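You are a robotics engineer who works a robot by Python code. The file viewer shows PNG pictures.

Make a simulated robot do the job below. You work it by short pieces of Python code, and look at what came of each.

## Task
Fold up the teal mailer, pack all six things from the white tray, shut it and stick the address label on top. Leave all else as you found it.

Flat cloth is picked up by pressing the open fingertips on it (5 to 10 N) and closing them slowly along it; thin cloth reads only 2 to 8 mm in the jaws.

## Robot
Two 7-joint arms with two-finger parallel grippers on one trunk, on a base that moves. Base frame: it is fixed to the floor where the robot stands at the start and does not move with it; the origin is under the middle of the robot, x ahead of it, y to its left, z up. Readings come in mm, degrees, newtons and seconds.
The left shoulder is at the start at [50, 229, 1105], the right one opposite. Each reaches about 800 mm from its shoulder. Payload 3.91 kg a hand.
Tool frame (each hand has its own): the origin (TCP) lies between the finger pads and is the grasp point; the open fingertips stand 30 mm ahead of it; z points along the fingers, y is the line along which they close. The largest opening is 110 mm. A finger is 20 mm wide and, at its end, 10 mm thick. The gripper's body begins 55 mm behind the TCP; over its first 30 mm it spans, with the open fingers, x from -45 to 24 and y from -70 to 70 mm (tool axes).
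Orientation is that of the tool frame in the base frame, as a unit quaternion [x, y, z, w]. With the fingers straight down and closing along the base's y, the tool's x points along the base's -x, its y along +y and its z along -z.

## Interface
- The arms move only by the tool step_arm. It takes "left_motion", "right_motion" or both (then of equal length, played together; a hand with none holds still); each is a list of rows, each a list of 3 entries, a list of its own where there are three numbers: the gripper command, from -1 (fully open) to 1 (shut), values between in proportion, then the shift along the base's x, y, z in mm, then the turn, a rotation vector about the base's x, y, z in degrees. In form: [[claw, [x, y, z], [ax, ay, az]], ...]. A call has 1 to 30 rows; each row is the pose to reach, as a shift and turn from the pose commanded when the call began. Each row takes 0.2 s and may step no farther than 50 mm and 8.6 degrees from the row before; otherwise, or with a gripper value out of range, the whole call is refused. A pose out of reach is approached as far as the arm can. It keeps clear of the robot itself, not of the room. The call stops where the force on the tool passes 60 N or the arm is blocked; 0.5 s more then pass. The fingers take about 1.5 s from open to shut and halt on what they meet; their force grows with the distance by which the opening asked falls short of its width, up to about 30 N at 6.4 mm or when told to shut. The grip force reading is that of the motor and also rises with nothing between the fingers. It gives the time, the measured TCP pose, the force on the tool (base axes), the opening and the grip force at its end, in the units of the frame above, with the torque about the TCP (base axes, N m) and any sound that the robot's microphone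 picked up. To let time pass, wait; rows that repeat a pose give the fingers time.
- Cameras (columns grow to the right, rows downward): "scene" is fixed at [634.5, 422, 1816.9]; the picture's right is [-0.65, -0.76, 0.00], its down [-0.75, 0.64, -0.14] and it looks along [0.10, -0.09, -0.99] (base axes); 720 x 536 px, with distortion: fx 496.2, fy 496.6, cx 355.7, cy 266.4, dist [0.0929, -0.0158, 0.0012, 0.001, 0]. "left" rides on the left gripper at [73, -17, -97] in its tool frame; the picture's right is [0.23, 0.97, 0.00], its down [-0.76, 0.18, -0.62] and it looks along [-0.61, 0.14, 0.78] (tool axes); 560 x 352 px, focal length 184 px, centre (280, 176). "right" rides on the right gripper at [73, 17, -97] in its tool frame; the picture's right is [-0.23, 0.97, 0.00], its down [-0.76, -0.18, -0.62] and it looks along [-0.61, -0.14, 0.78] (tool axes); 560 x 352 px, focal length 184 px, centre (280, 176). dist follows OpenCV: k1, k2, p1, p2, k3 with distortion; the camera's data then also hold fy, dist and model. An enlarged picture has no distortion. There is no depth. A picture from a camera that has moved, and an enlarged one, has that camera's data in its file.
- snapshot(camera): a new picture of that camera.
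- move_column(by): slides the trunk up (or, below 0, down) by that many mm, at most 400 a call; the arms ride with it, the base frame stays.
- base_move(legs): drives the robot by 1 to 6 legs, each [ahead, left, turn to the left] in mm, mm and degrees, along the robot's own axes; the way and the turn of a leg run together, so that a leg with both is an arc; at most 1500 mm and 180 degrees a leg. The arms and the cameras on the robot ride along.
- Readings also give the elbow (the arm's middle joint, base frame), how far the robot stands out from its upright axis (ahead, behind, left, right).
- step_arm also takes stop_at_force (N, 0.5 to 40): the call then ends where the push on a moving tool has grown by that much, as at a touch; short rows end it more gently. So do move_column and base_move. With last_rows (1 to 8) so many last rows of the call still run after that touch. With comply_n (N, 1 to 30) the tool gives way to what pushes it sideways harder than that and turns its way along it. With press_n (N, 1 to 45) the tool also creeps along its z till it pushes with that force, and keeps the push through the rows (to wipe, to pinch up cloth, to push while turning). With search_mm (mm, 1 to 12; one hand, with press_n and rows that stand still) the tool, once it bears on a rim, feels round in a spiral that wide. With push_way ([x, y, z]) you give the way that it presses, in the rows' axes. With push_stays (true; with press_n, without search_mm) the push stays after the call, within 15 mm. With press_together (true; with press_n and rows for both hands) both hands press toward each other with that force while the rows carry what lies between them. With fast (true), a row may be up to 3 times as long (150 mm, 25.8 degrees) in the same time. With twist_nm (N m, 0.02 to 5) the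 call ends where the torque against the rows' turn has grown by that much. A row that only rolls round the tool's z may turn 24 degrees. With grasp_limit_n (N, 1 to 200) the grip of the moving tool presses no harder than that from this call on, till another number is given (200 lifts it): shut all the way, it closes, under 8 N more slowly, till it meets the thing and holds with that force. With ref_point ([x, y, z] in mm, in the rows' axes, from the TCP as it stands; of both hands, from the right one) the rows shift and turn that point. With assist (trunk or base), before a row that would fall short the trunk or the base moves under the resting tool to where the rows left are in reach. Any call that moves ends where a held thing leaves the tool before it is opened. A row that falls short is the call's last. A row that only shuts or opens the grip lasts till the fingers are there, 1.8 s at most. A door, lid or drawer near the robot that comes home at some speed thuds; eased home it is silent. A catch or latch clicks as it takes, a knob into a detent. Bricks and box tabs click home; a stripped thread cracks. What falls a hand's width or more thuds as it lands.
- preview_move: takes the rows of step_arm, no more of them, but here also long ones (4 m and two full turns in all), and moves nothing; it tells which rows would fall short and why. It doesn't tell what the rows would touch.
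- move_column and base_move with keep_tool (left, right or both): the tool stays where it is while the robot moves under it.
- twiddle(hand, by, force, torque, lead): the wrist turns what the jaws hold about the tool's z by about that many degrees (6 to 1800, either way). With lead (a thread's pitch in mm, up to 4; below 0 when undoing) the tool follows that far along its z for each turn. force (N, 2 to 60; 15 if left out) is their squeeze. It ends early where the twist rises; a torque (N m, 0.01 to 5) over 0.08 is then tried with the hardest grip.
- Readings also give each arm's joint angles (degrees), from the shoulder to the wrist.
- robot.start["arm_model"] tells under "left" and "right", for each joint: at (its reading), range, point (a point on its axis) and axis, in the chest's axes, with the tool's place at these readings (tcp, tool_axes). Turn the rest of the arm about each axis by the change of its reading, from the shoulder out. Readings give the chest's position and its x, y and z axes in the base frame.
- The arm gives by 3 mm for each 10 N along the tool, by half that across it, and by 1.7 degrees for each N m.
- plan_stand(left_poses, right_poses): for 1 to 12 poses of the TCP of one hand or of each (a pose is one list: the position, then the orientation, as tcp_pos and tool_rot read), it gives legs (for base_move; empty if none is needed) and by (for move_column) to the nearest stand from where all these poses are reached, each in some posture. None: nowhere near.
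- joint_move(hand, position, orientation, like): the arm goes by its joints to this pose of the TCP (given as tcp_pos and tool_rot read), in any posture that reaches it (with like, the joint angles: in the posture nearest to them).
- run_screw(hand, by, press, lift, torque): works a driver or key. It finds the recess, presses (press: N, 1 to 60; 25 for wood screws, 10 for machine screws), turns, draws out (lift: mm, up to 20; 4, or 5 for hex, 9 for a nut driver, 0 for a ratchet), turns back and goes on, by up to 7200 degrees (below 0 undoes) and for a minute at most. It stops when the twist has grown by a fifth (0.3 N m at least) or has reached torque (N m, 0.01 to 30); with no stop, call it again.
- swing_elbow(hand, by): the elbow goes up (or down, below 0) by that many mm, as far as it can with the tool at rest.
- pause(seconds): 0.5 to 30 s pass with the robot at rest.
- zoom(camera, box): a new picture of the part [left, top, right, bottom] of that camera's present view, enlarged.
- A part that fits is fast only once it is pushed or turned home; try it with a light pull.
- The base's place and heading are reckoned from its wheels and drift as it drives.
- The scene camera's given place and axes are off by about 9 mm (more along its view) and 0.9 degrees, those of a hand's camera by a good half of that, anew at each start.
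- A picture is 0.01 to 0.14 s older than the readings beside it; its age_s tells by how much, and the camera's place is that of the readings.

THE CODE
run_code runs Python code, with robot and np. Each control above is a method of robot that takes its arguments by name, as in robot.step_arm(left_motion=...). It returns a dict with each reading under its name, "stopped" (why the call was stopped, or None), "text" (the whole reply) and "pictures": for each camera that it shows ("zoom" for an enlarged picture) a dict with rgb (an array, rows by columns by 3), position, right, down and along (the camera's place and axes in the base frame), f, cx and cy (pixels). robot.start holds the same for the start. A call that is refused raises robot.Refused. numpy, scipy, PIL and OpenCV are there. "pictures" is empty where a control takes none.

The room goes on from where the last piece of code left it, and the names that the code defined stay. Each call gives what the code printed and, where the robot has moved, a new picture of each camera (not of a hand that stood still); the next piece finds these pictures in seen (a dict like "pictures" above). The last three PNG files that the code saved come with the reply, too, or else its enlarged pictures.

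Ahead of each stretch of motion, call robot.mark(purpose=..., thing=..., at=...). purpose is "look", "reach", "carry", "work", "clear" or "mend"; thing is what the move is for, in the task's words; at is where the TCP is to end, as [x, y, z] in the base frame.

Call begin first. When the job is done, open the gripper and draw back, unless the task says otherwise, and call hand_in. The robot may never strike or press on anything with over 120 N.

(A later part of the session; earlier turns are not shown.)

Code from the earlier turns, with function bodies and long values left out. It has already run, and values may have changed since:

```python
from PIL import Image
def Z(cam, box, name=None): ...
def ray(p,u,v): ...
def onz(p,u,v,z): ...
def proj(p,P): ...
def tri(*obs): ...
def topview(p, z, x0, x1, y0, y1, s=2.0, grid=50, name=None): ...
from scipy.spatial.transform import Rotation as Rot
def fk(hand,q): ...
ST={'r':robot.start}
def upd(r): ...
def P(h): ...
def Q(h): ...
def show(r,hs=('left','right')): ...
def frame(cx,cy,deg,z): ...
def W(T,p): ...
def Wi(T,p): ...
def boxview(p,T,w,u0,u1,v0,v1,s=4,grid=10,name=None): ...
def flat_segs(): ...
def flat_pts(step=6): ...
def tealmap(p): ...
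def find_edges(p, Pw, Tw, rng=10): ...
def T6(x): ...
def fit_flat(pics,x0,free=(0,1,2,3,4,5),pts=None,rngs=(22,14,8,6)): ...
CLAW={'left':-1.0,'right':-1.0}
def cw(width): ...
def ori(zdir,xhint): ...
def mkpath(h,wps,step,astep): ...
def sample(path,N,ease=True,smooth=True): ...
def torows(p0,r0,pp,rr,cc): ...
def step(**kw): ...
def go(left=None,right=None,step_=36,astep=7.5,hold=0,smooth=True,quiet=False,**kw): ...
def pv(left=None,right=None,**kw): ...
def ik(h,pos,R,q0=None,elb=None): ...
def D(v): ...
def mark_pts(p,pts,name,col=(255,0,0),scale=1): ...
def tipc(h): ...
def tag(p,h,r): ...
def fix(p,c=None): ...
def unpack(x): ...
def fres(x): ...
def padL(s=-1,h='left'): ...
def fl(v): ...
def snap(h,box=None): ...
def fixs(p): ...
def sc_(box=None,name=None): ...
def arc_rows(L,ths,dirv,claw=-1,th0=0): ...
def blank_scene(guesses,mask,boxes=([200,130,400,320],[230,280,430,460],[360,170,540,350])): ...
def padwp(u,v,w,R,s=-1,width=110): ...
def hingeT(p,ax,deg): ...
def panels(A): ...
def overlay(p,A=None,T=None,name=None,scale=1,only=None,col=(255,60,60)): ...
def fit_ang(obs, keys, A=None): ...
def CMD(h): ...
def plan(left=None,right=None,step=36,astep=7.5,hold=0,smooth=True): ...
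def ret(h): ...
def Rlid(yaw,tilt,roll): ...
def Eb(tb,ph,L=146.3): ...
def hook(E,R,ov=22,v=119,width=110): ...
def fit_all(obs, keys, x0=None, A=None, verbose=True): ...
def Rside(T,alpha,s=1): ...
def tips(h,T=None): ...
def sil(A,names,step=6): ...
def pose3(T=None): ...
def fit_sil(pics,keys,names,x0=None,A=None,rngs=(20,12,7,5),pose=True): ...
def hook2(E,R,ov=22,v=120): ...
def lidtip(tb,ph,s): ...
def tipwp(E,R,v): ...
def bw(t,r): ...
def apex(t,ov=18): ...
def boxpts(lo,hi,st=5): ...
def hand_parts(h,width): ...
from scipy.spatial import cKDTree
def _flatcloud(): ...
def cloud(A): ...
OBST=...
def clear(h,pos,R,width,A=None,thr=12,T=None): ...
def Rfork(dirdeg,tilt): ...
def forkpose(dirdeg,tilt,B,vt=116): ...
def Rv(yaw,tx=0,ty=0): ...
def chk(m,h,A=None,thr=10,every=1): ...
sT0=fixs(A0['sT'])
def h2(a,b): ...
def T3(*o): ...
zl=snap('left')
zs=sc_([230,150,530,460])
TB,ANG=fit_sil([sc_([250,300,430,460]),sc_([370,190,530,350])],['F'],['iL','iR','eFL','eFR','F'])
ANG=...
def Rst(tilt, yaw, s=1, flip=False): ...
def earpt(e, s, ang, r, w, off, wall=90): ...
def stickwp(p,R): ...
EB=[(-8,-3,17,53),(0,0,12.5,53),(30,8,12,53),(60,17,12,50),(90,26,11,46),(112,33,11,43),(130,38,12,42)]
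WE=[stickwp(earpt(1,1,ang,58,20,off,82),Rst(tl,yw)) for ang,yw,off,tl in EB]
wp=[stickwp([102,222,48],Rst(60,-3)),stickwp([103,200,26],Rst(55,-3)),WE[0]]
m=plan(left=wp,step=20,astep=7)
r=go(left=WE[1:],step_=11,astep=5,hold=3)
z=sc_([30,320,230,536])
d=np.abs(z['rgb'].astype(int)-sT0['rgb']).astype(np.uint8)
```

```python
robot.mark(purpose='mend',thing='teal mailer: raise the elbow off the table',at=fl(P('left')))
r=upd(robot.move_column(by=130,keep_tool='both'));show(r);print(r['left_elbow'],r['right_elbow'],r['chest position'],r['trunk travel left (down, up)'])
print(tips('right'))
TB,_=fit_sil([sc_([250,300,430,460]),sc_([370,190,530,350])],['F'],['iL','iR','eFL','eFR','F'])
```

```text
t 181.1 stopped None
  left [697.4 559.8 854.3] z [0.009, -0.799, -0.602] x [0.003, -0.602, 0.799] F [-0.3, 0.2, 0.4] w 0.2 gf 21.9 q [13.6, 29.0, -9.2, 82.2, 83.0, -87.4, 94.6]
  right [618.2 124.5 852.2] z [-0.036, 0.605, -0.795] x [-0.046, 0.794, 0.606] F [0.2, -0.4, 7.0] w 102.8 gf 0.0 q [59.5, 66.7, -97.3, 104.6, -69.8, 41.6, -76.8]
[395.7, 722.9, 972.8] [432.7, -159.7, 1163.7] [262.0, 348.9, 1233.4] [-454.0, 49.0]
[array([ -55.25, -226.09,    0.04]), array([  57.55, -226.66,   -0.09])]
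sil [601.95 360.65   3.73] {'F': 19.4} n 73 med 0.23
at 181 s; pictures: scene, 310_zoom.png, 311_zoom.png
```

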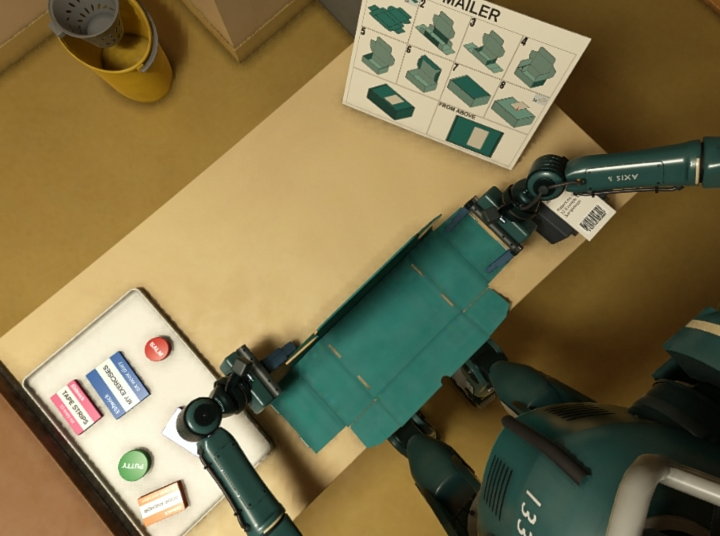

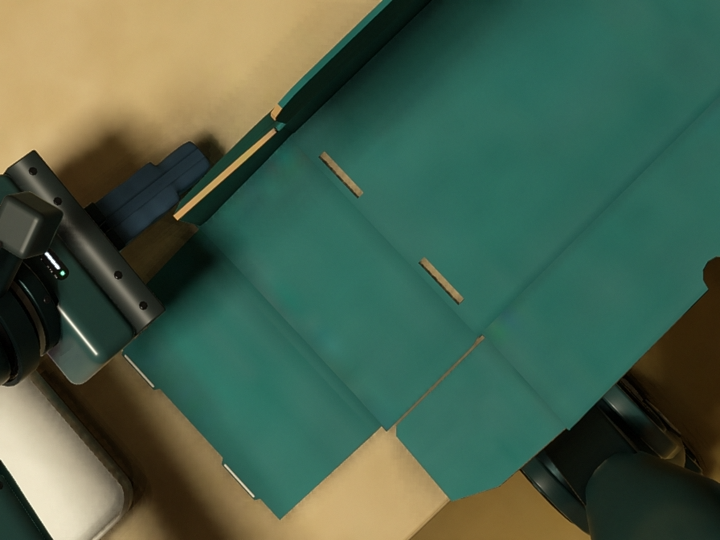

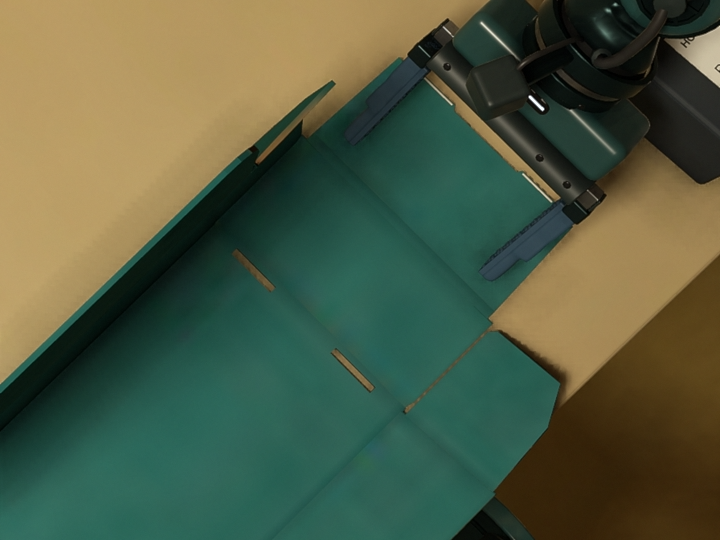

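```python
def elbow_low(h,pos,R):
    r=ST['r'];S_=np.array(r['chest position'])+np.array(r['chest axes']).T@[50,229 if h=='left' else -229,0]
    Wr=pos-R.apply([0,0,190]);d=np.linalg.norm(Wr-S_);a=(310.6**2-300.6**2+d*d)/(2*d);rad=np.sqrt(max(0,310.6**2-a*a));n=(Wr-S_)/d
    return S_[2]+a*n[2]-rad*np.sqrt(1-n[2]**2),d
def hold(h,n,rows=5):
    return step(**{h+'_motion':[[CLAW[h],[0,0,0],[0,0,0]]]*rows},press_n=n,push_way=[0,0,-1],push_stays=True)
def mf(r,h): return r.get(h+'_mean force',r[h+'_force'])
WE=[stickwp(earpt(1,1,ang,58,20,off,82),Rst(tl,yw)) for ang,yw,off,tl in EB]
print([np.round(elbow_low('left',w[0],w[1])) for w in WE])
robot.mark(purpose='work',thing='teal mailer: fold the left back ear in',at=fl(WE[-1][0]))
r=hold('right',32)
r=go(left=WE[1:],step_=11,astep=5,hold=3);print(mf(r,'left'),r['left_elbow'])
zl=snap('left',[130,0,430,230]);overlay(zl,dict(ANG,eBL=130),name='a.png',scale=2)
zs=sc_([250,260,430,440]);overlay(zs,dict(ANG,eBL=130),name='b.png');
```

```text
[array([942., 483.]), array([935., 467.]), array([925., 424.]), array([923., 375.]), array([929., 337.]), array([932., 321.]), array([932., 319.])]
t 186.4 stopped None
  left [613.9 466.  863. ] z [0.445, -0.501, -0.743] x [0.498, -0.551, 0.67] F [-0.3, 1.5, -0.2] w 0.2 gf 22.4 q [-15.7, 13.1, -10.8, 124.6, 31.6, -70.1, 148.3]
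[-0.23, 0.76, 0.42] [249.2, 646.4, 938.8]
at 186 s; pictures: scene, left, a.png, b.png
```

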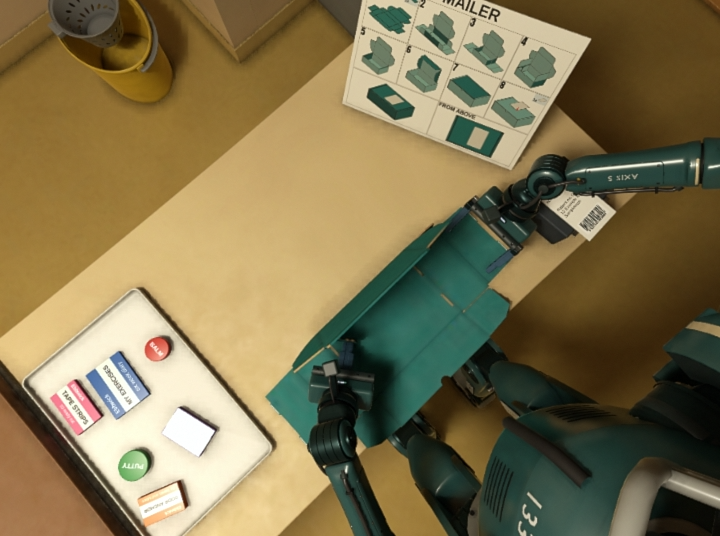

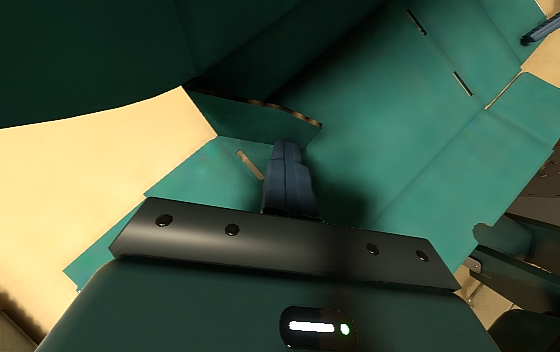

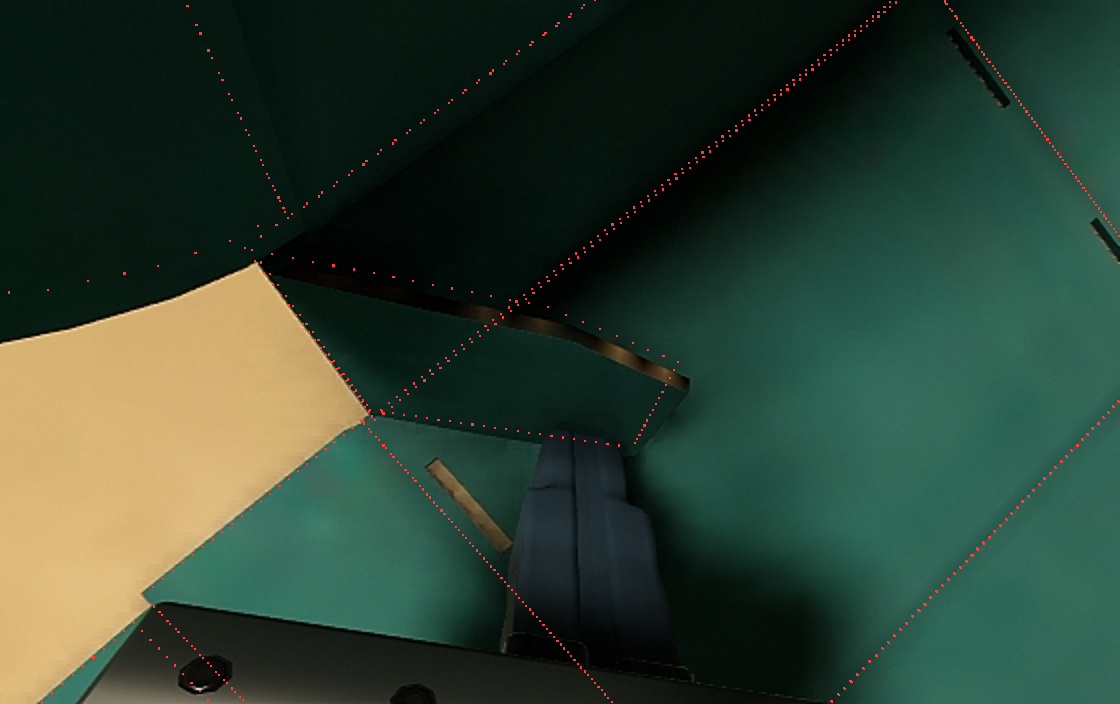

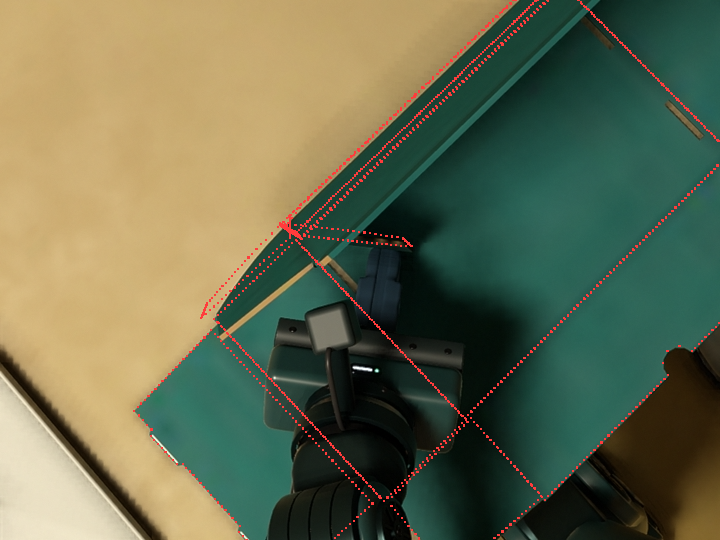

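```python
print(EB, WE if 'WE' in globals() else None, OBST)
a=sc_([230,170,560,470],'a.png')
b=snap('left');Image.fromarray(b['rgb']).resize((1120,704)).save('b.png')
c=snap('right');Image.fromarray(c['rgb']).resize((1120,704)).save('c.png')
```

```text
[(-8, -3, 17, 53), (0, 0, 12.5, 53), (30, 8, 12, 53), (60, 17, 12, 50), (90, 26, 11, 46), (112, 33, 11, 43), (130, 38, 12, 42)] [(array([696.9 , 561.86, 856.74]), Rotation.from_matrix(array([[ 0.01, -1.  ,  0.01],
                            [-0.6 , -0.01, -0.8 ],
                            [ 0.8 ,  0.  , -0.6 ]])), 1), (array([683.33, 563.94, 856.74]), Rotation.from_matrix(array([[ 0.04, -1.  ,  0.05],
                            [-0.6 , -0.06, -0.8 ],
                            [ 0.8 ,  0.  , -0.6 ]])), 1), (array([649.75, 559.79, 856.74]), Rotation.from_matrix(array([[ 0.12, -0.98,  0.16],
                            [-0.59, -0.2 , -0.78],
                            [ 0.8 ,  0.  , -0.6 ]])), 1), (array([622.66, 539.75, 857.73]), Rotation.from_matrix(array([[ 0.23, -0.94,  0.27],
                            [-0.6 , -0.35, -0.72],
                            [ 0.77, -0.  , -0.64]])), 1), (array([608.71, 508.32, 858.97]), Rotation.from_matrix(array([[ 0.34, -0.87,  0.36],
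                            [-0.6 , -0.5 , -0.62],
                            [ 0.72,  0.  , -0.69]])), 1), (array([609.05, 483.98, 859.85]), Rotation.from_matrix(array([[ 0.44, -0.8 ,  0.41],
                            [-0.59, -0.6 , -0.55],
                            [ 0.68,  0.  , -0.73]])), 1), (array([614.97, 466.69, 860.14]), Rotation.from_matrix(array([[ 0.49, -0.75,  0.45],
                            [-0.55, -0.67, -0.5 ],
                            [ 0.67, -0.  , -0.74]])), 1)] {'dispenser': ([495, -135, 820], [640, 15, 900]), 'tray': ([570, 668, 820], [990, 960, 845]), 'chest': ([200, 170, 900], [398, 530, 1300])}
at 186 s; pictures: a.png, b.png, c.png
```

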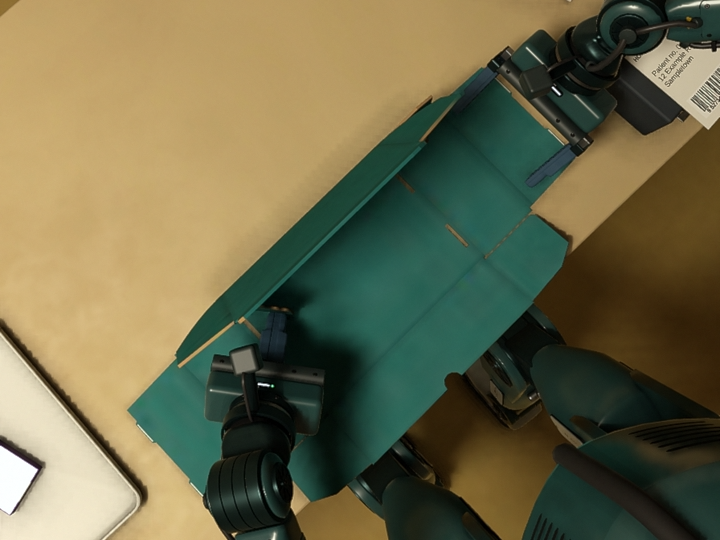

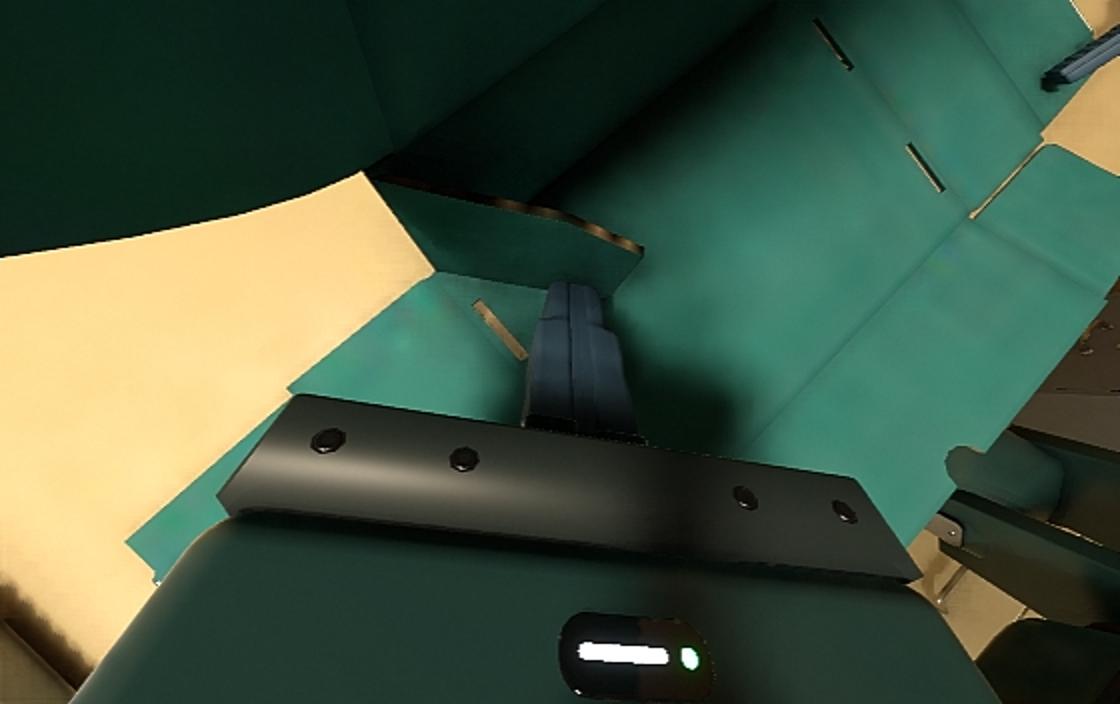

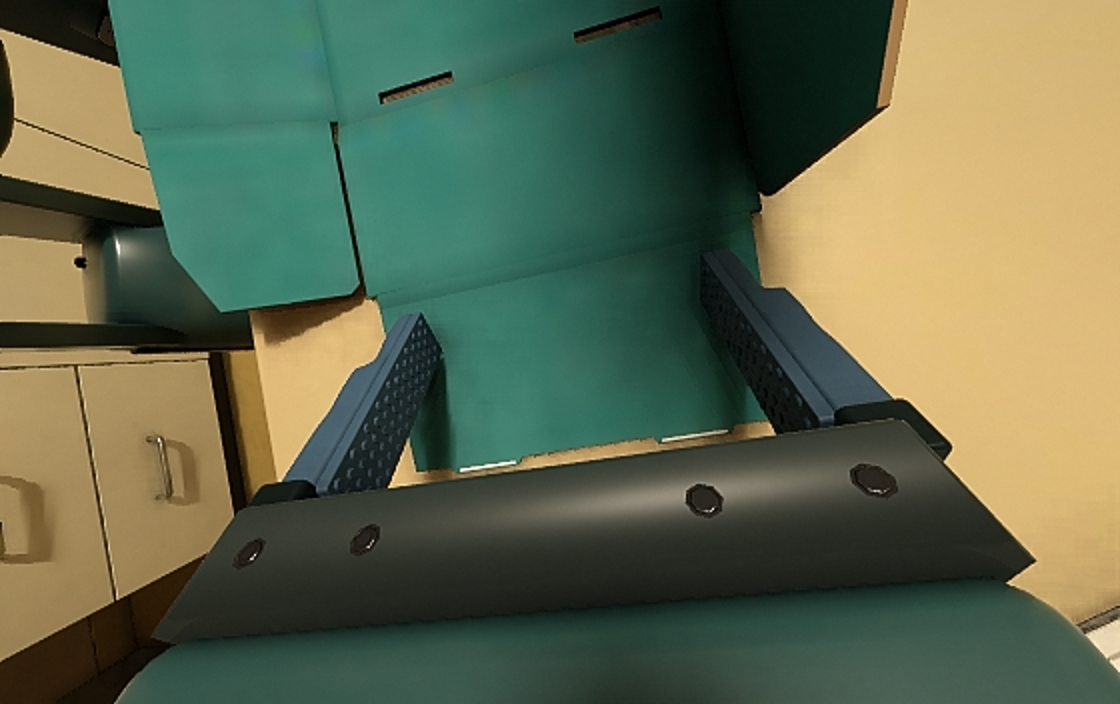

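```python
A=dict(ANG);A['eBL']=120;A['B']=86
overlay(b,A,name='b.png',scale=2)
a=sc_([290,280,410,400]);overlay(a,A,name='a.png')
print(P('left'),Wi(TB,P('left')+Q('left').apply([0,0,30])))
```

```text
[613.9 466.  863. ] [31.11 88.49 18.42]
at 186 s; pictures: b.png, a.png
```

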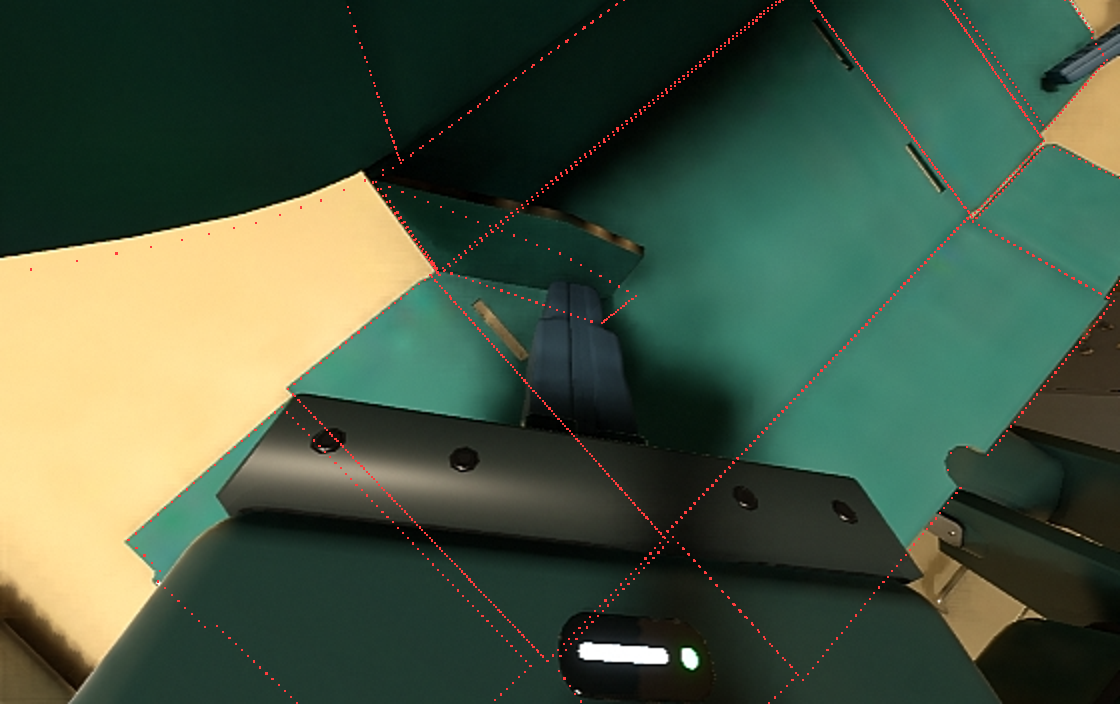

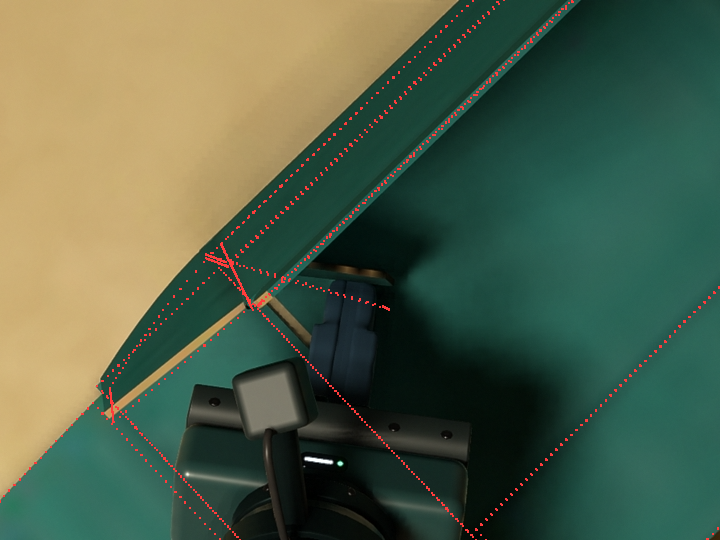

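```python
A=fit_ang([(b,'eBL',3,643/2,251/2),(b,'eBL',5,366/2,176/2),(a,'eBL',3,390,283)],['eBL','B'],A)
```

```text
{'eBL': 128.0, 'B': 84.9} res [-1.   4.5  2.8  0.8 -4.  -3.5]
at 186 s; pictures: none, as the robot has not moved
```

```python
ANG['B']=82;ANG['eBL']=78;ANG['F']=20.5
s1=sc_([300,250,520,470],'a.png')
T_,A_=fit_sil([sc_([250,300,430,460]),sc_([370,190,530,350])],['F'],['iL','iR','eFL','eFR','F'])
print(pose3())
def fedge(th,R_=73.5):
    a=np.radians(th);return np.array([-79.1-R_*np.cos(a)-np.sin(a),-1+R_*np.sin(a)-np.cos(a)])
def fwp(th,tilt,d,vv,width=100,back=0):
    R=Rlid(0,-tilt,0);t=np.radians(tilt)
    if th<90-tilt: E=fedge(th)+d*np.array([np.sin(t),-np.cos(t)])
    else: E=fedge(th,73.5-d)
    p,_=padwp(E[0]-back,vv,E[1],R,-1,width);return (p,R,cw(width))
VV=-60
R0=Q('left');p1=stickwp(earpt(1,1,135,58,20,12),Rst(42,39))
print(p1[0]-P('left'))
w0=fwp(20.5,10,12,VV,back=7)
pa=p1[0]-R0.apply([0,0,75])
Wp=[(pa,R0,1),(w0[0]+D([15,70,75]),Rlid(0,-10,10),cw(80)),(w0[0]+[0,0,35],w0[1],w0[2]),w0]
m=plan(left=Wp);chk(m,'left',thr=12);pv(left=Wp)
for th,t,d in((35,10,13),(50,10,14),(65,10,16),(80,10,18),(100,13,18),(118,17,18),(133,20,18)):
    w=fwp(th,t,d,VV);A=dict(ANG);A['F']=th;print(th,w[0].round(1),clear('left',w[0],w[1],100,A,25),elbow_low('left',w[0],w[1]))
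```

```text
sil [602.12 360.66   3.69] {'F': 19.3} n 64 med 0.26
[np.float64(601.9544183709129), np.float64(360.65488183024763), np.float64(3.726301496563905)]
[ 0.99 -3.94 -2.86]
  row 0 f--eBL:1
  row 1 f--eBL:4
  row 2 f--eBL:12
  row 7 wrist-chest:11
  row 8 wrist-chest:3
  row 9 wrist-chest:0
  row 10 wrist-chest:0
  row 11 wrist-chest:0
  row 12 wrist-chest:0
  row 13 body-chest:10 wrist-chest:0
  row 14 body-chest:7 wrist-chest:0
  row 15 body-chest:6 wrist-chest:0
  row 16 body-chest:6 wrist-chest:2
  row 17 body-chest:8 wrist-chest:6
  row 18 body-chest:10 wrist-chest:10
  row 25 f--F:6
  row 26 f--F:8
27 rows: left hand would fall short: row 7, 8, 9, 10, 11, 12, 13, 14, 15, 16, 17, 18, 19, 20, 21, 22, 23, 24, 25, 26, 27 (row 7: joint 4 at its end (1 is at the shoulder); short by 8.0 mm and 7.0 degrees; another posture of the arm reaches the last pose; with assist the robot looks for a place from which the rows are in reach)
35 [512.5 294.7 888.1] f--F:2 (np.float64(929.9023554446331), np.float64(366.68576836818914))
50 [525.4 295.5 901.4] f--F:2 (np.float64(932.861592354424), np.float64(366.7283026762199))
65 [541.7 296.6 910. ] f--F:2 (np.float64(936.1621649599981), np.float64(371.1000711038138))
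80 [560.3 297.8 914. ] f--F:2 (np.float64(939.5757250411069), np.float64(379.0169541001636))
100 [577.4 298.9 916.6] f--F:2 (np.float64(940.9098783468651), np.float64(382.7664110178616))
118 [591.  299.8 914.1] f--F:2 (np.float64(939.9629317682115), np.float64(385.2714630336442))
133 [600.6 300.4 907.9] f--F:2 (np.float64(938.4277434322835), np.float64(388.811732346938))
at 186 s; pictures: scene, a.png
```

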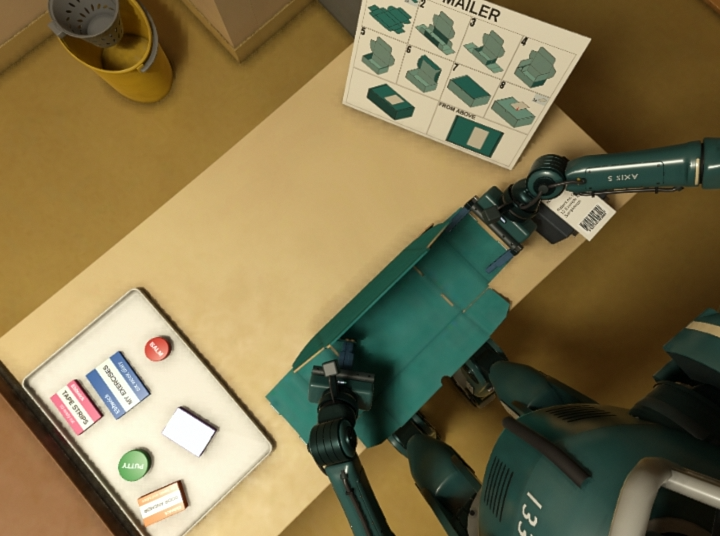

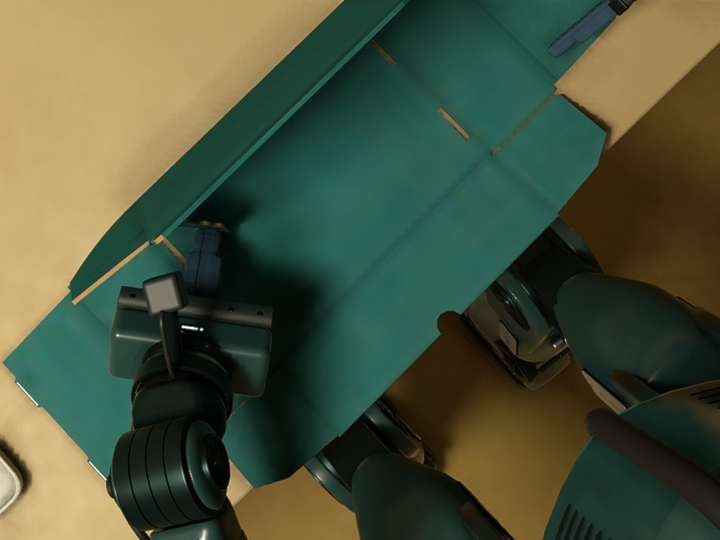

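```python
ANG['F']=19.5
p1=(P('left')+D([2.6,-3.8,0])+[0,0,-1],R0,1)
w0=fwp(19.5,3,12,VV,back=7)
Wp=[stickwp(earpt(1,1,108,60,24,12),Rst(38,32)),stickwp(earpt(1,1,82,70,32,13),Rst(30,22)),
    stickwp([-35,112,52],Rst(18,5)),
    (W(TB,[-85,30,90]),Rlid(0,0,6),cw(60)),(w0[0]+[0,0,32]+D([0,15,0]),w0[1],w0[2]),w0]
m=plan(left=Wp);chk(m,'left',thr=12);pv(left=Wp)
for w in Wp: print(elbow_low('left',w[0],w[1]))
```

```text
row 0 f+-eBL:9 f--eBL:1
  row 1 f+-eBL:0 f--eBL:0
  row 2 f+-eBL:1 f--eBL:1
  row 3 f+-eBL:5 f--eBL:0
  row 33 f--F:8
  row 34 f--F:8
Traceback (most recent call last):
  File "code94", line 8, in <module>
    m=plan(left=Wp);chk(m,'left',thr=12);pv(left=Wp)
                                         ~~^^^^^^^^^
  File "code14", line 49, in pv
    m=plan(left,right,**kw);print(len(list(m.values())[0]),'rows:',robot.preview_move(**m)['text'])
                                                                   ~~~~~~~~~~~~~~~~~~^^^^^
Refused: the rows must be a list of 1 to 30 entries
at 186 s; pictures: none, as the robot has not moved
```

```python
Wp=[stickwp(earpt(1,1,108,60,24,12),Rst(36,30)),stickwp(earpt(1,1,82,70,32,13),Rst(26,20)),
    stickwp([-35,112,52],Rst(16,5)),
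    (W(TB,[-85,30,90]),Rlid(0,0,5),cw(60)),(w0[0]+[0,0,32]+D([0,15,0]),w0[1],cw(95)),w0]
m=plan(left=Wp,step=45);chk(m,'left',thr=12);print(len(m['left_motion']))
```

```text
  row 0 f+-base:12 f+-eBL:10 f--base:12 f--eBL:1
  row 1 f+-eBL:3 f--eBL:1
  row 2 f+-eBL:1 f--eBL:0
  row 3 f+-eBL:1 f--eBL:1
  row 4 f--eBL:10
  row 32 f--F:7
  row 33 f--F:8
34
at 186 s; pictures: none, as the robot has not moved
```

```python
def fwp(th,tilt,d,vv,width=100,back=0):
    R=Rv(-90,0,-tilt);t=np.radians(tilt)
    if th<90-tilt: E=fedge(th)+d*np.array([np.sin(t),-np.cos(t)])
    else: E=fedge(th,73.5-d)
    p,_=padwp(E[0]-back,vv,E[1],R,1,width);return (p,R,cw(width))
VV=-45
w0=fwp(19.5,3,12,VV,back=7)
Wp=[stickwp(earpt(1,1,108,60,24,12),Rst(36,30)),stickwp(earpt(1,1,82,70,32,13),Rst(26,20)),
    stickwp([-35,112,52],Rst(16,5)),
    (W(TB,[-85,35,90]),Rv(-90,-5,0),cw(60)),(w0[0]+[0,0,32]+D([0,15,0]),w0[1],cw(100)),w0]
m=plan(left=Wp,step=30);chk(m,'left',thr=12);pv(left=Wp,step=30)
for w in Wp: print(elbow_low('left',w[0],w[1]))
FW=[fwp(th,t,d,VV) for th,t,d in((22,3,12),(35,5,13),(50,8,14),(65,10,16),(80,12,18),(100,14,18),(118,17,18),(132,20,18))]
for th,w in zip((22,35,50,65,80,100,118,132),FW):
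    A=dict(ANG);A['F']=th;print(th,w[0].round(1),clear('left',w[0],w[1],100,A,25))
def handgap(pl,Rl,wl,pr,Rr,wr):
    a=np.vstack([Rl.apply(v)+pl for v in hand_parts('left',wl).values()]);b=np.vstack([Rr.apply(v)+pr for v in hand_parts('right',wr).values()])
    return cKDTree(a).query(b)[0].min()
print([round(handgap(w[0],w[1],100,P('right'),Q('right'),103)) for w in FW])
```

```text
row 0 f+-base:12 f+-eBL:10 f--base:12 f--eBL:1
  row 1 f+-eBL:4 f--eBL:1
  row 2 f+-eBL:0 f--eBL:0
  row 3 f+-eBL:1 f--eBL:1
  row 4 f--eBL:3
  row 13 f+-F:8
  row 14 f+-F:8
15 rows: left hand would fall short: row 11, 12, 13 (row 11: joint 6, 7 at its end (1 is at the shoulder); short by 9.0 mm and 1.0 degrees; another posture of the arm reaches the last pose; with assist the robot looks for a place from which the rows are in reach)
(np.float64(926.9947409255011), np.float64(315.9738718566883))
(np.float64(922.892847499734), np.float64(317.1491199128996))
(np.float64(922.5913862908369), np.float64(289.22206339172857))
(np.float64(923.2941166822175), np.float64(296.2124335604573))
(np.float64(927.3245976840338), np.float64(342.1926290940757))
(np.float64(926.5944305340018), np.float64(368.26425705112644))
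22 [506.5 309.3 868.5] f+-F:1 f+-table:15 f--base:19 f--table:21
35 [513.5 309.8 883.9] f+-F:2
50 [525.2 310.6 899.8] f+-F:2
65 [540.8 311.6 910. ] f+-F:2
80 [557.9 312.7 915.5] f+-F:2
100 [575.8 313.9 917.3] f+-F:2
118 [590.  314.8 914.1] f+-F:2
132 [598.9 315.4 908.5] f+-F:2
[94, 91, 87, 82, 79, 77, 75, 72]
at 186 s; pictures: scene
```

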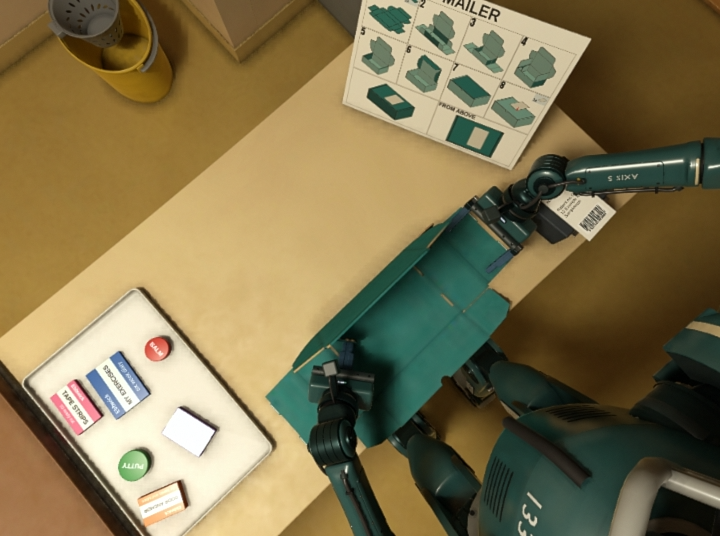

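```python
def fwp(th,tilt,d,vv,width=100,back=0):
    R=Rot.from_rotvec(D([0,np.radians(-tilt),0]))*Rv(-90,-15,0);t=np.radians(tilt)
    if th<90-tilt: E=fedge(th)+d*np.array([np.sin(t),-np.cos(t)])
    else: E=fedge(th,73.5-d)
    p,_=padwp(E[0]-back,vv,E[1],R,1,width);return (p,R,cw(width))
w0=fwp(19.5,3,12,VV,back=7)
Wp=[stickwp(earpt(1,1,108,60,24,12),Rst(36,30)),stickwp(earpt(1,1,82,70,32,13),Rst(28,20)),
    stickwp([-35,112,52],Rst(22,5)),
    (W(TB,[-80,40,85]),Rv(-90,-18,0),cw(60)),(w0[0]+[0,0,28]+D([0,15,0]),w0[1],cw(100)),w0]
m=plan(left=Wp,step=30);chk(m,'left',thr=12);pv(left=Wp,step=30)
FW=[fwp(th,t,d,VV) for th,t,d in((22,3,12),(35,5,13),(50,8,14),(65,10,16),(80,12,18),(100,14,18),(118,17,18),(132,20,18))]
pv(left=Wp+FW,step=40)
```

```text
row 0 f+-base:12 f+-eBL:11 f--base:12 f--eBL:1
  row 1 f+-eBL:4 f--eBL:0
  row 2 f+-eBL:0 f--eBL:0
  row 3 f+-eBL:0 f--eBL:1
  row 4 f--eBL:7
  row 13 f+-F:8
  row 14 f+-F:8 f+-table:10
15 rows: every row is in reach
18 rows: every row is in reach
at 186 s; pictures: scene
```

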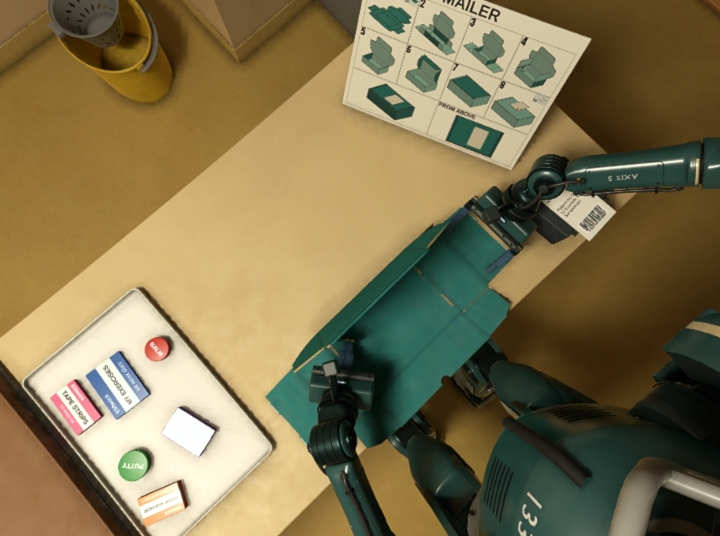

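```python
robot.mark(purpose='work',thing='teal mailer: left back ear',at=fl(p1[0]))
r=go(left=[p1],quiet=True);print(r['left_force'])
Wp=[stickwp(earpt(1,1,108,60,24,12),Rst(36,30)),stickwp(earpt(1,1,82,70,32,13),Rst(28,20)),
    (*stickwp([-35,112,52],Rst(22,5))[:2],cw(15)),
    (W(TB,[-80,40,85]),Rv(-90,-18,0),cw(90)),(w0[0]+[0,0,28]+D([0,15,0]),w0[1],cw(100)),w0]
robot.mark(purpose='reach',thing='teal mailer: front wall',at=fl(w0[0]))
r=go(left=Wp,step_=22)
print(padL(1),fedge(19.5))
b=snap('left');overlay(b,name='b.png',scale=2)
a=sc_([280,260,500,460]);overlay(a,name='a.png')
```

```text
[0.2, 1.3, 0.4]
t 190.9 stopped None
  left [497.4 317.4 864.8] z [0.078, -0.256, -0.964] x [0.051, -0.964, 0.26] F [-0.2, -0.5, -0.6] w 100.3 gf 0.2 q [5.7, 8.8, -57.3, 122.0, 13.9, -102.1, 156.8]
[-155.36  -44.4    10.48] [-148.72   22.59]
at 191 s; pictures: scene, left, b.png, a.png
```

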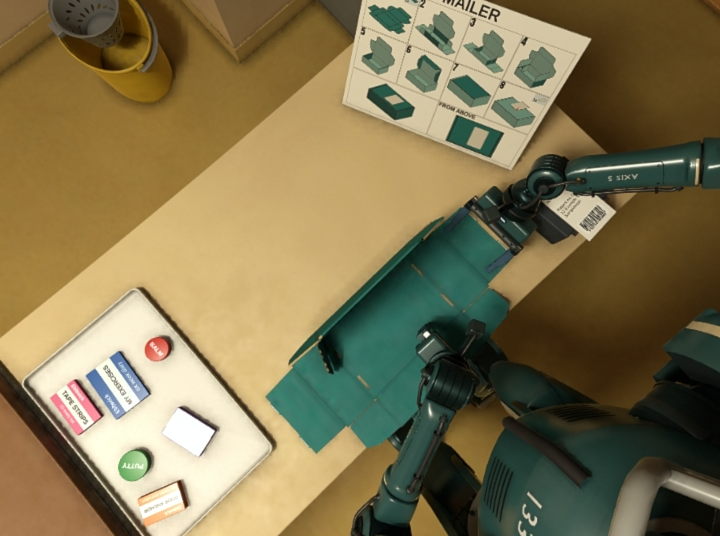

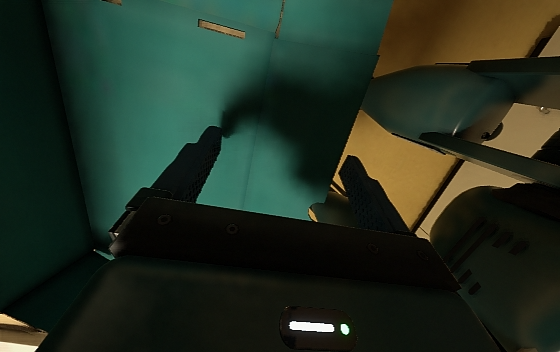

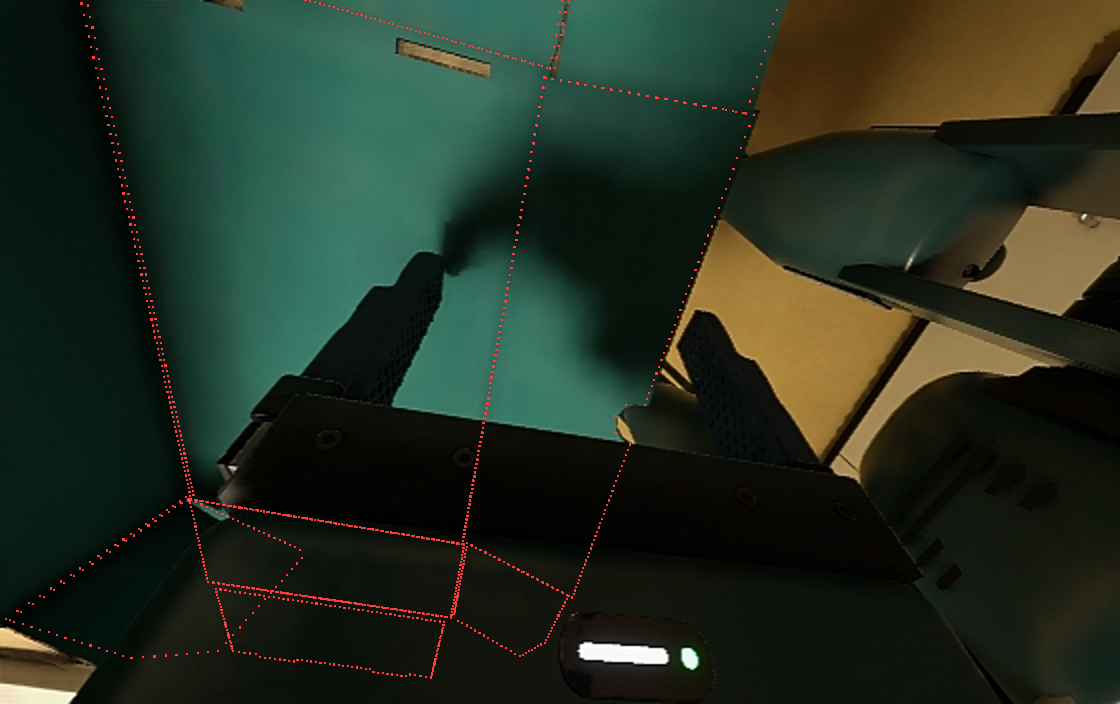

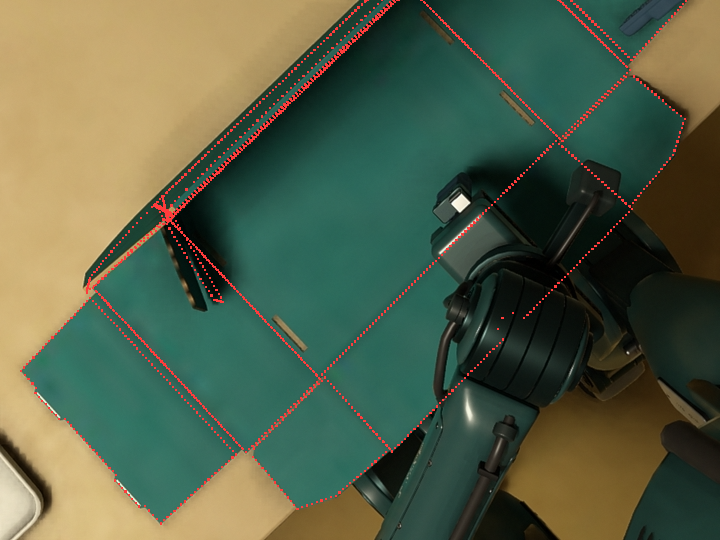

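```python
ANG['eBL']=65;ANG['B']=80
robot.mark(purpose='work',thing='teal mailer: front wall',at=fl(FW[-1][0]))
r=go(left=FW,step_=13,hold=2)
print(mf(r,'left'),r['right_force'],padL(1))
b=snap('right');A=dict(ANG);A['F']=132;overlay(b,A,name='b.png',scale=2)
a=sc_([280,260,500,460]);overlay(a,A,name='a.png')
```

```text
t 193.8 stopped None
  left [598.9 323.1 907.7] z [0.334, -0.238, -0.912] x [-0.027, -0.97, 0.243] F [-3.6, 0.5, 3.0] w 100.7 gf 0.6 q [17.5, 8.3, -54.6, 119.3, 10.7, -99.6, 151.5]
[-2.89, 0.4, 2.69] [-4.1, -2.8, 31.3] [-43.49 -44.83  41.43]
at 194 s; pictures: scene, left, b.png, a.png
```

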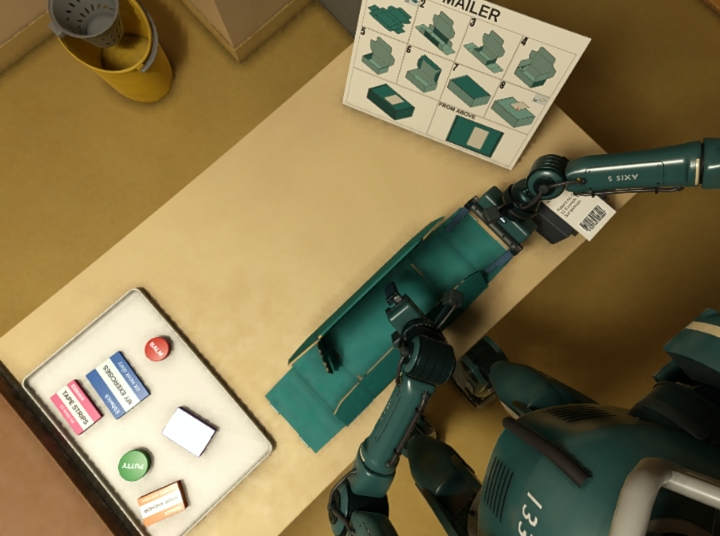

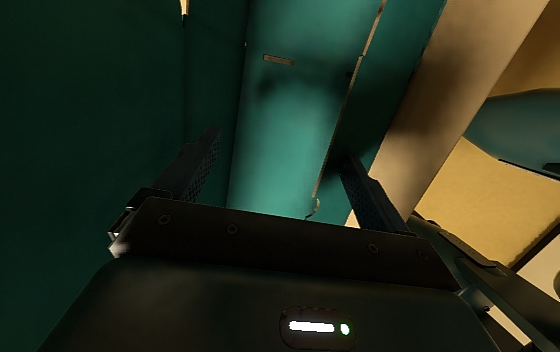

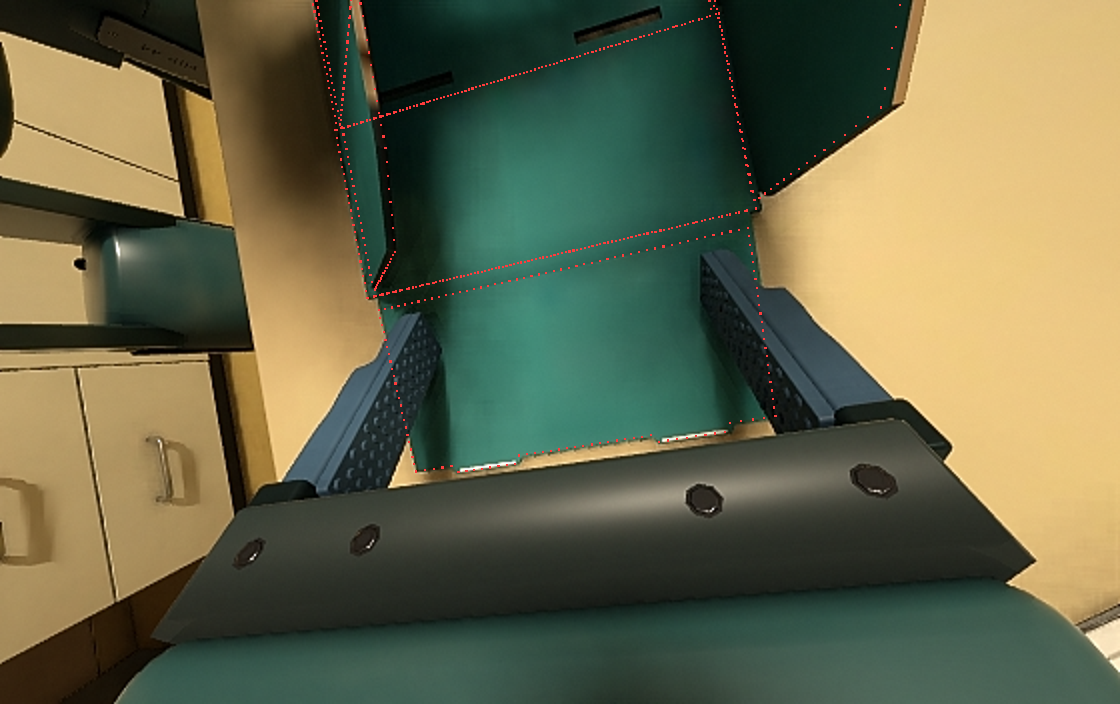

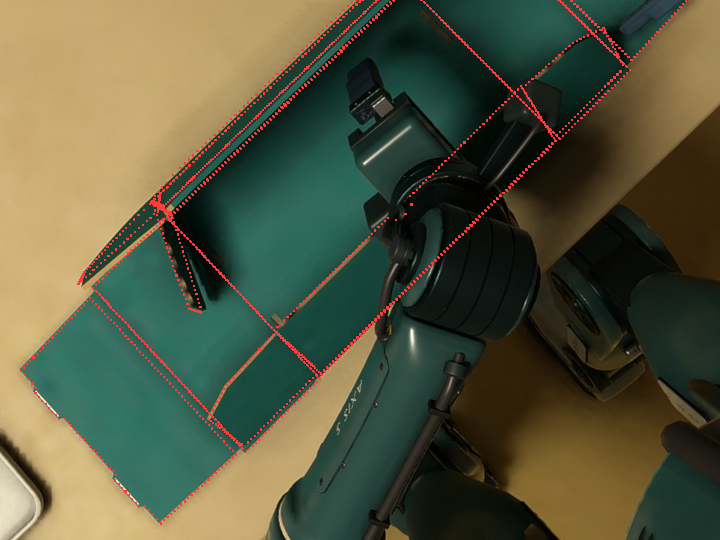

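```python
ANG['F']=78
EF=[(-10,22,20,38),(0,20,13,38),(30,12,12,38),(60,2,12,36),(90,-8,12,33),(112,-15,12,30),(134,-20,12,30)]
WF=[stickwp(earpt(-1,1,a_,58,20,off,80),Rst(t,y)) for a_,y,off,t in EF]
for (a_,*_),w in zip(EF,WF):
    A=dict(ANG);A['eFL']=max(a_,0);print(a_,w[0].round(1),clear('left',w[0],w[1],0,A,16),elbow_low('left',w[0],w[1]))
rel=[fwp(110,16,18,VV),fwp(88,12,18,VV+3),fwp(70,8,12,VV+10)]
up=(W(TB,[-80,10,122]),Rv(-90,-20,-3),cw(70))
mid=(W(TB,[-112,130,105]),Rst(32,12),cw(10))
pre=(WF[0][0]+D([-4,0,35]),WF[0][1],1)
Wp=rel+[up,mid,pre,WF[0]]
m=plan(left=Wp,step=28);chk(m,'left',thr=12);pv(left=Wp,step=28)
pv(left=Wp+WF[1:],step=40)
```

```text
-10 [472.1 540.3 861.2] f+-table:11 f--eFL:12 f--table:11 body-chest:1 (np.float64(971.0512697243425), np.float64(257.7218196107969))
0 [489.  546.  861.2] f+-eFL:9 f+-table:11 f--eFL:0 f--oL:12 f--table:11 (np.float64(957.4008689834527), np.float64(269.27298649024164))
30 [522.6 547.  861.2] f+-eFL:5 f+-oL:9 f+-table:11 f--eFL:1 f--oL:9 f--table:11 (np.float64(936.3364817624459), np.float64(298.09907194628124))
60 [551.8 531.7 861.7] f+-eFL:3 f+-oL:9 f+-table:11 f--eFL:1 f--oL:9 f--table:11 (np.float64(925.8918697026875), np.float64(323.8972385648685))
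90 [569.7 504.2 862.4] f+-base:16 f+-eFL:2 f+-oL:10 f+-table:12 f--base:15 f--eFL:1 f--oL:10 f--table:12 (np.float64(922.6624514950586), np.float64(342.20167643100507))
112 [572.9 480.4 863.1] f+-base:10 f+-eFL:1 f+-oL:11 f+-table:12 f--base:10 f--eFL:2 f--oL:13 f--table:12 body-eBL:10 (np.float64(922.3239000341924), np.float64(348.4530327013451))
134 [567.  458.6 863.1] f+-base:10 f+-eFL:1 f+-table:12 f--base:10 f--eFL:2 f--table:12 body-eBL:2 (np.float64(922.3437185450475), np.float64(351.29646727628096))
  row 1 f+-F:0
  row 7 f--F:11 body-chest:5
  row 8 f--F:5 f--eFL:7 body-chest:0
  row 9 f--eFL:8 body-chest:0
  row 10 f--eFL:9 body-chest:0
  row 11 body-chest:0
  row 12 body-chest:0
  row 13 f+-table:11 f--table:11 body-chest:1
14 rows: left hand would fall short: row 7, 8, 9, 10, 11, 12, 13, 14 (row 7: joint 4 at its end (1 is at the shoulder); short by 10.0 mm and 1.0 degrees; another posture of the arm reaches the last pose; with assist the robot looks for a place from which the rows are in reach)
18 rows: left hand would fall short: row 6, 7, 8, 9, 10, 11 (row 6: joint 4 at its end (1 is at the shoulder); short by 6.0 mm and 1.0 degrees; another posture of the arm reaches the last pose; with assist the robot looks for a place from which the rows are in reach)
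at 194 s; pictures: scene
```

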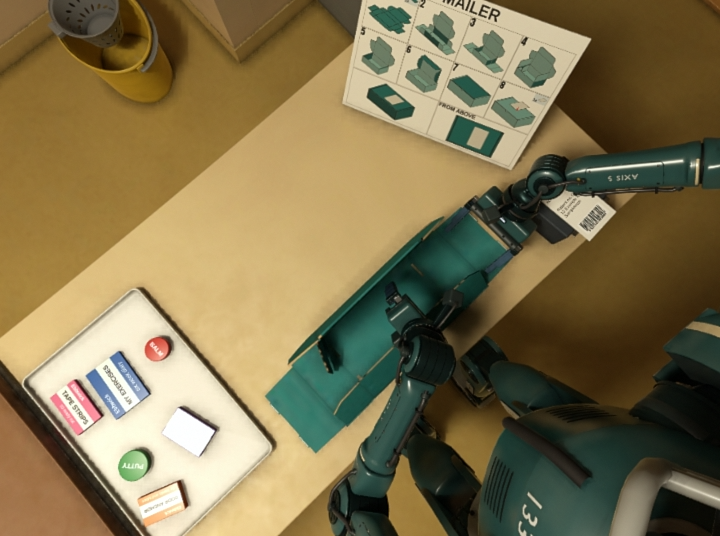

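```python
print([j['range'] for j in robot.start['arm_model']['left']['joints']] if 'joints' in robot.start['arm_model']['left'] else robot.start['arm_model']['left'])
for w in Wp: print(elbow_low('left',w[0],w[1]))
print(ST['r']['chest position'],ST['r']['left_elbow'] if 'left_elbow' in ST['r'] else [k for k in ST['r']])
```

```text
{'at': [30.67, 111.31, -20.44, 129.74, 111.56, -87.27, 29.91], 'range': [[-66.0, 170.0], [-23.0, 147.0], [-147.0, 147.0], [2.0, 144.0], [-164.0, 164.0], [-115.0, 115.0], [-172.0, 172.0]], 'point': [[50.0, 164.6, 0.0], [50.0, 229.0, 0.0], [32.8, 315.6, 29.1], [12.0, 520.3, 100.9], [104.7, 488.5, 103.6], [281.3, 386.9, 94.0], [281.3, 386.9, 39.0]], 'axis': [[0.0, -1.0, 0.0], [0.8601, 0.0, 0.5101], [0.1854, -0.9316, -0.3126], [0.1449, 0.3405, -0.929], [-0.8659, 0.498, 0.0475], [-0.4986, -0.8668, 0.0], [-0.0001, 0.0, 1.0]], 'slides': [False, False, False, False, False, False, False], 'tcp': [281.3, 386.9, -96.0], 'tool_axes': [[-1.0, 0.0, -0.0001], [0.0, 1.0, 0.0], [0.0001, 0.0, -1.0]]}
(np.float64(926.7361483908693), np.float64(334.55961823968136))
(np.float64(926.1445137793756), np.float64(327.71254532911416))
(np.float64(924.9579763396221), np.float64(318.9826779655145))
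(np.float64(923.0722994276333), np.float64(269.95634196972185))
(np.float64(946.6386258172749), np.float64(204.41224400071036))
(np.float64(968.5746368975804), np.float64(226.26796840879953))
(np.float64(971.0512697243425), np.float64(257.7218196107969))
[259.6, 348.0, 1233.0] [416.4, 605.5, 943.7]
at 194 s; pictures: none, as the robot has not moved
```

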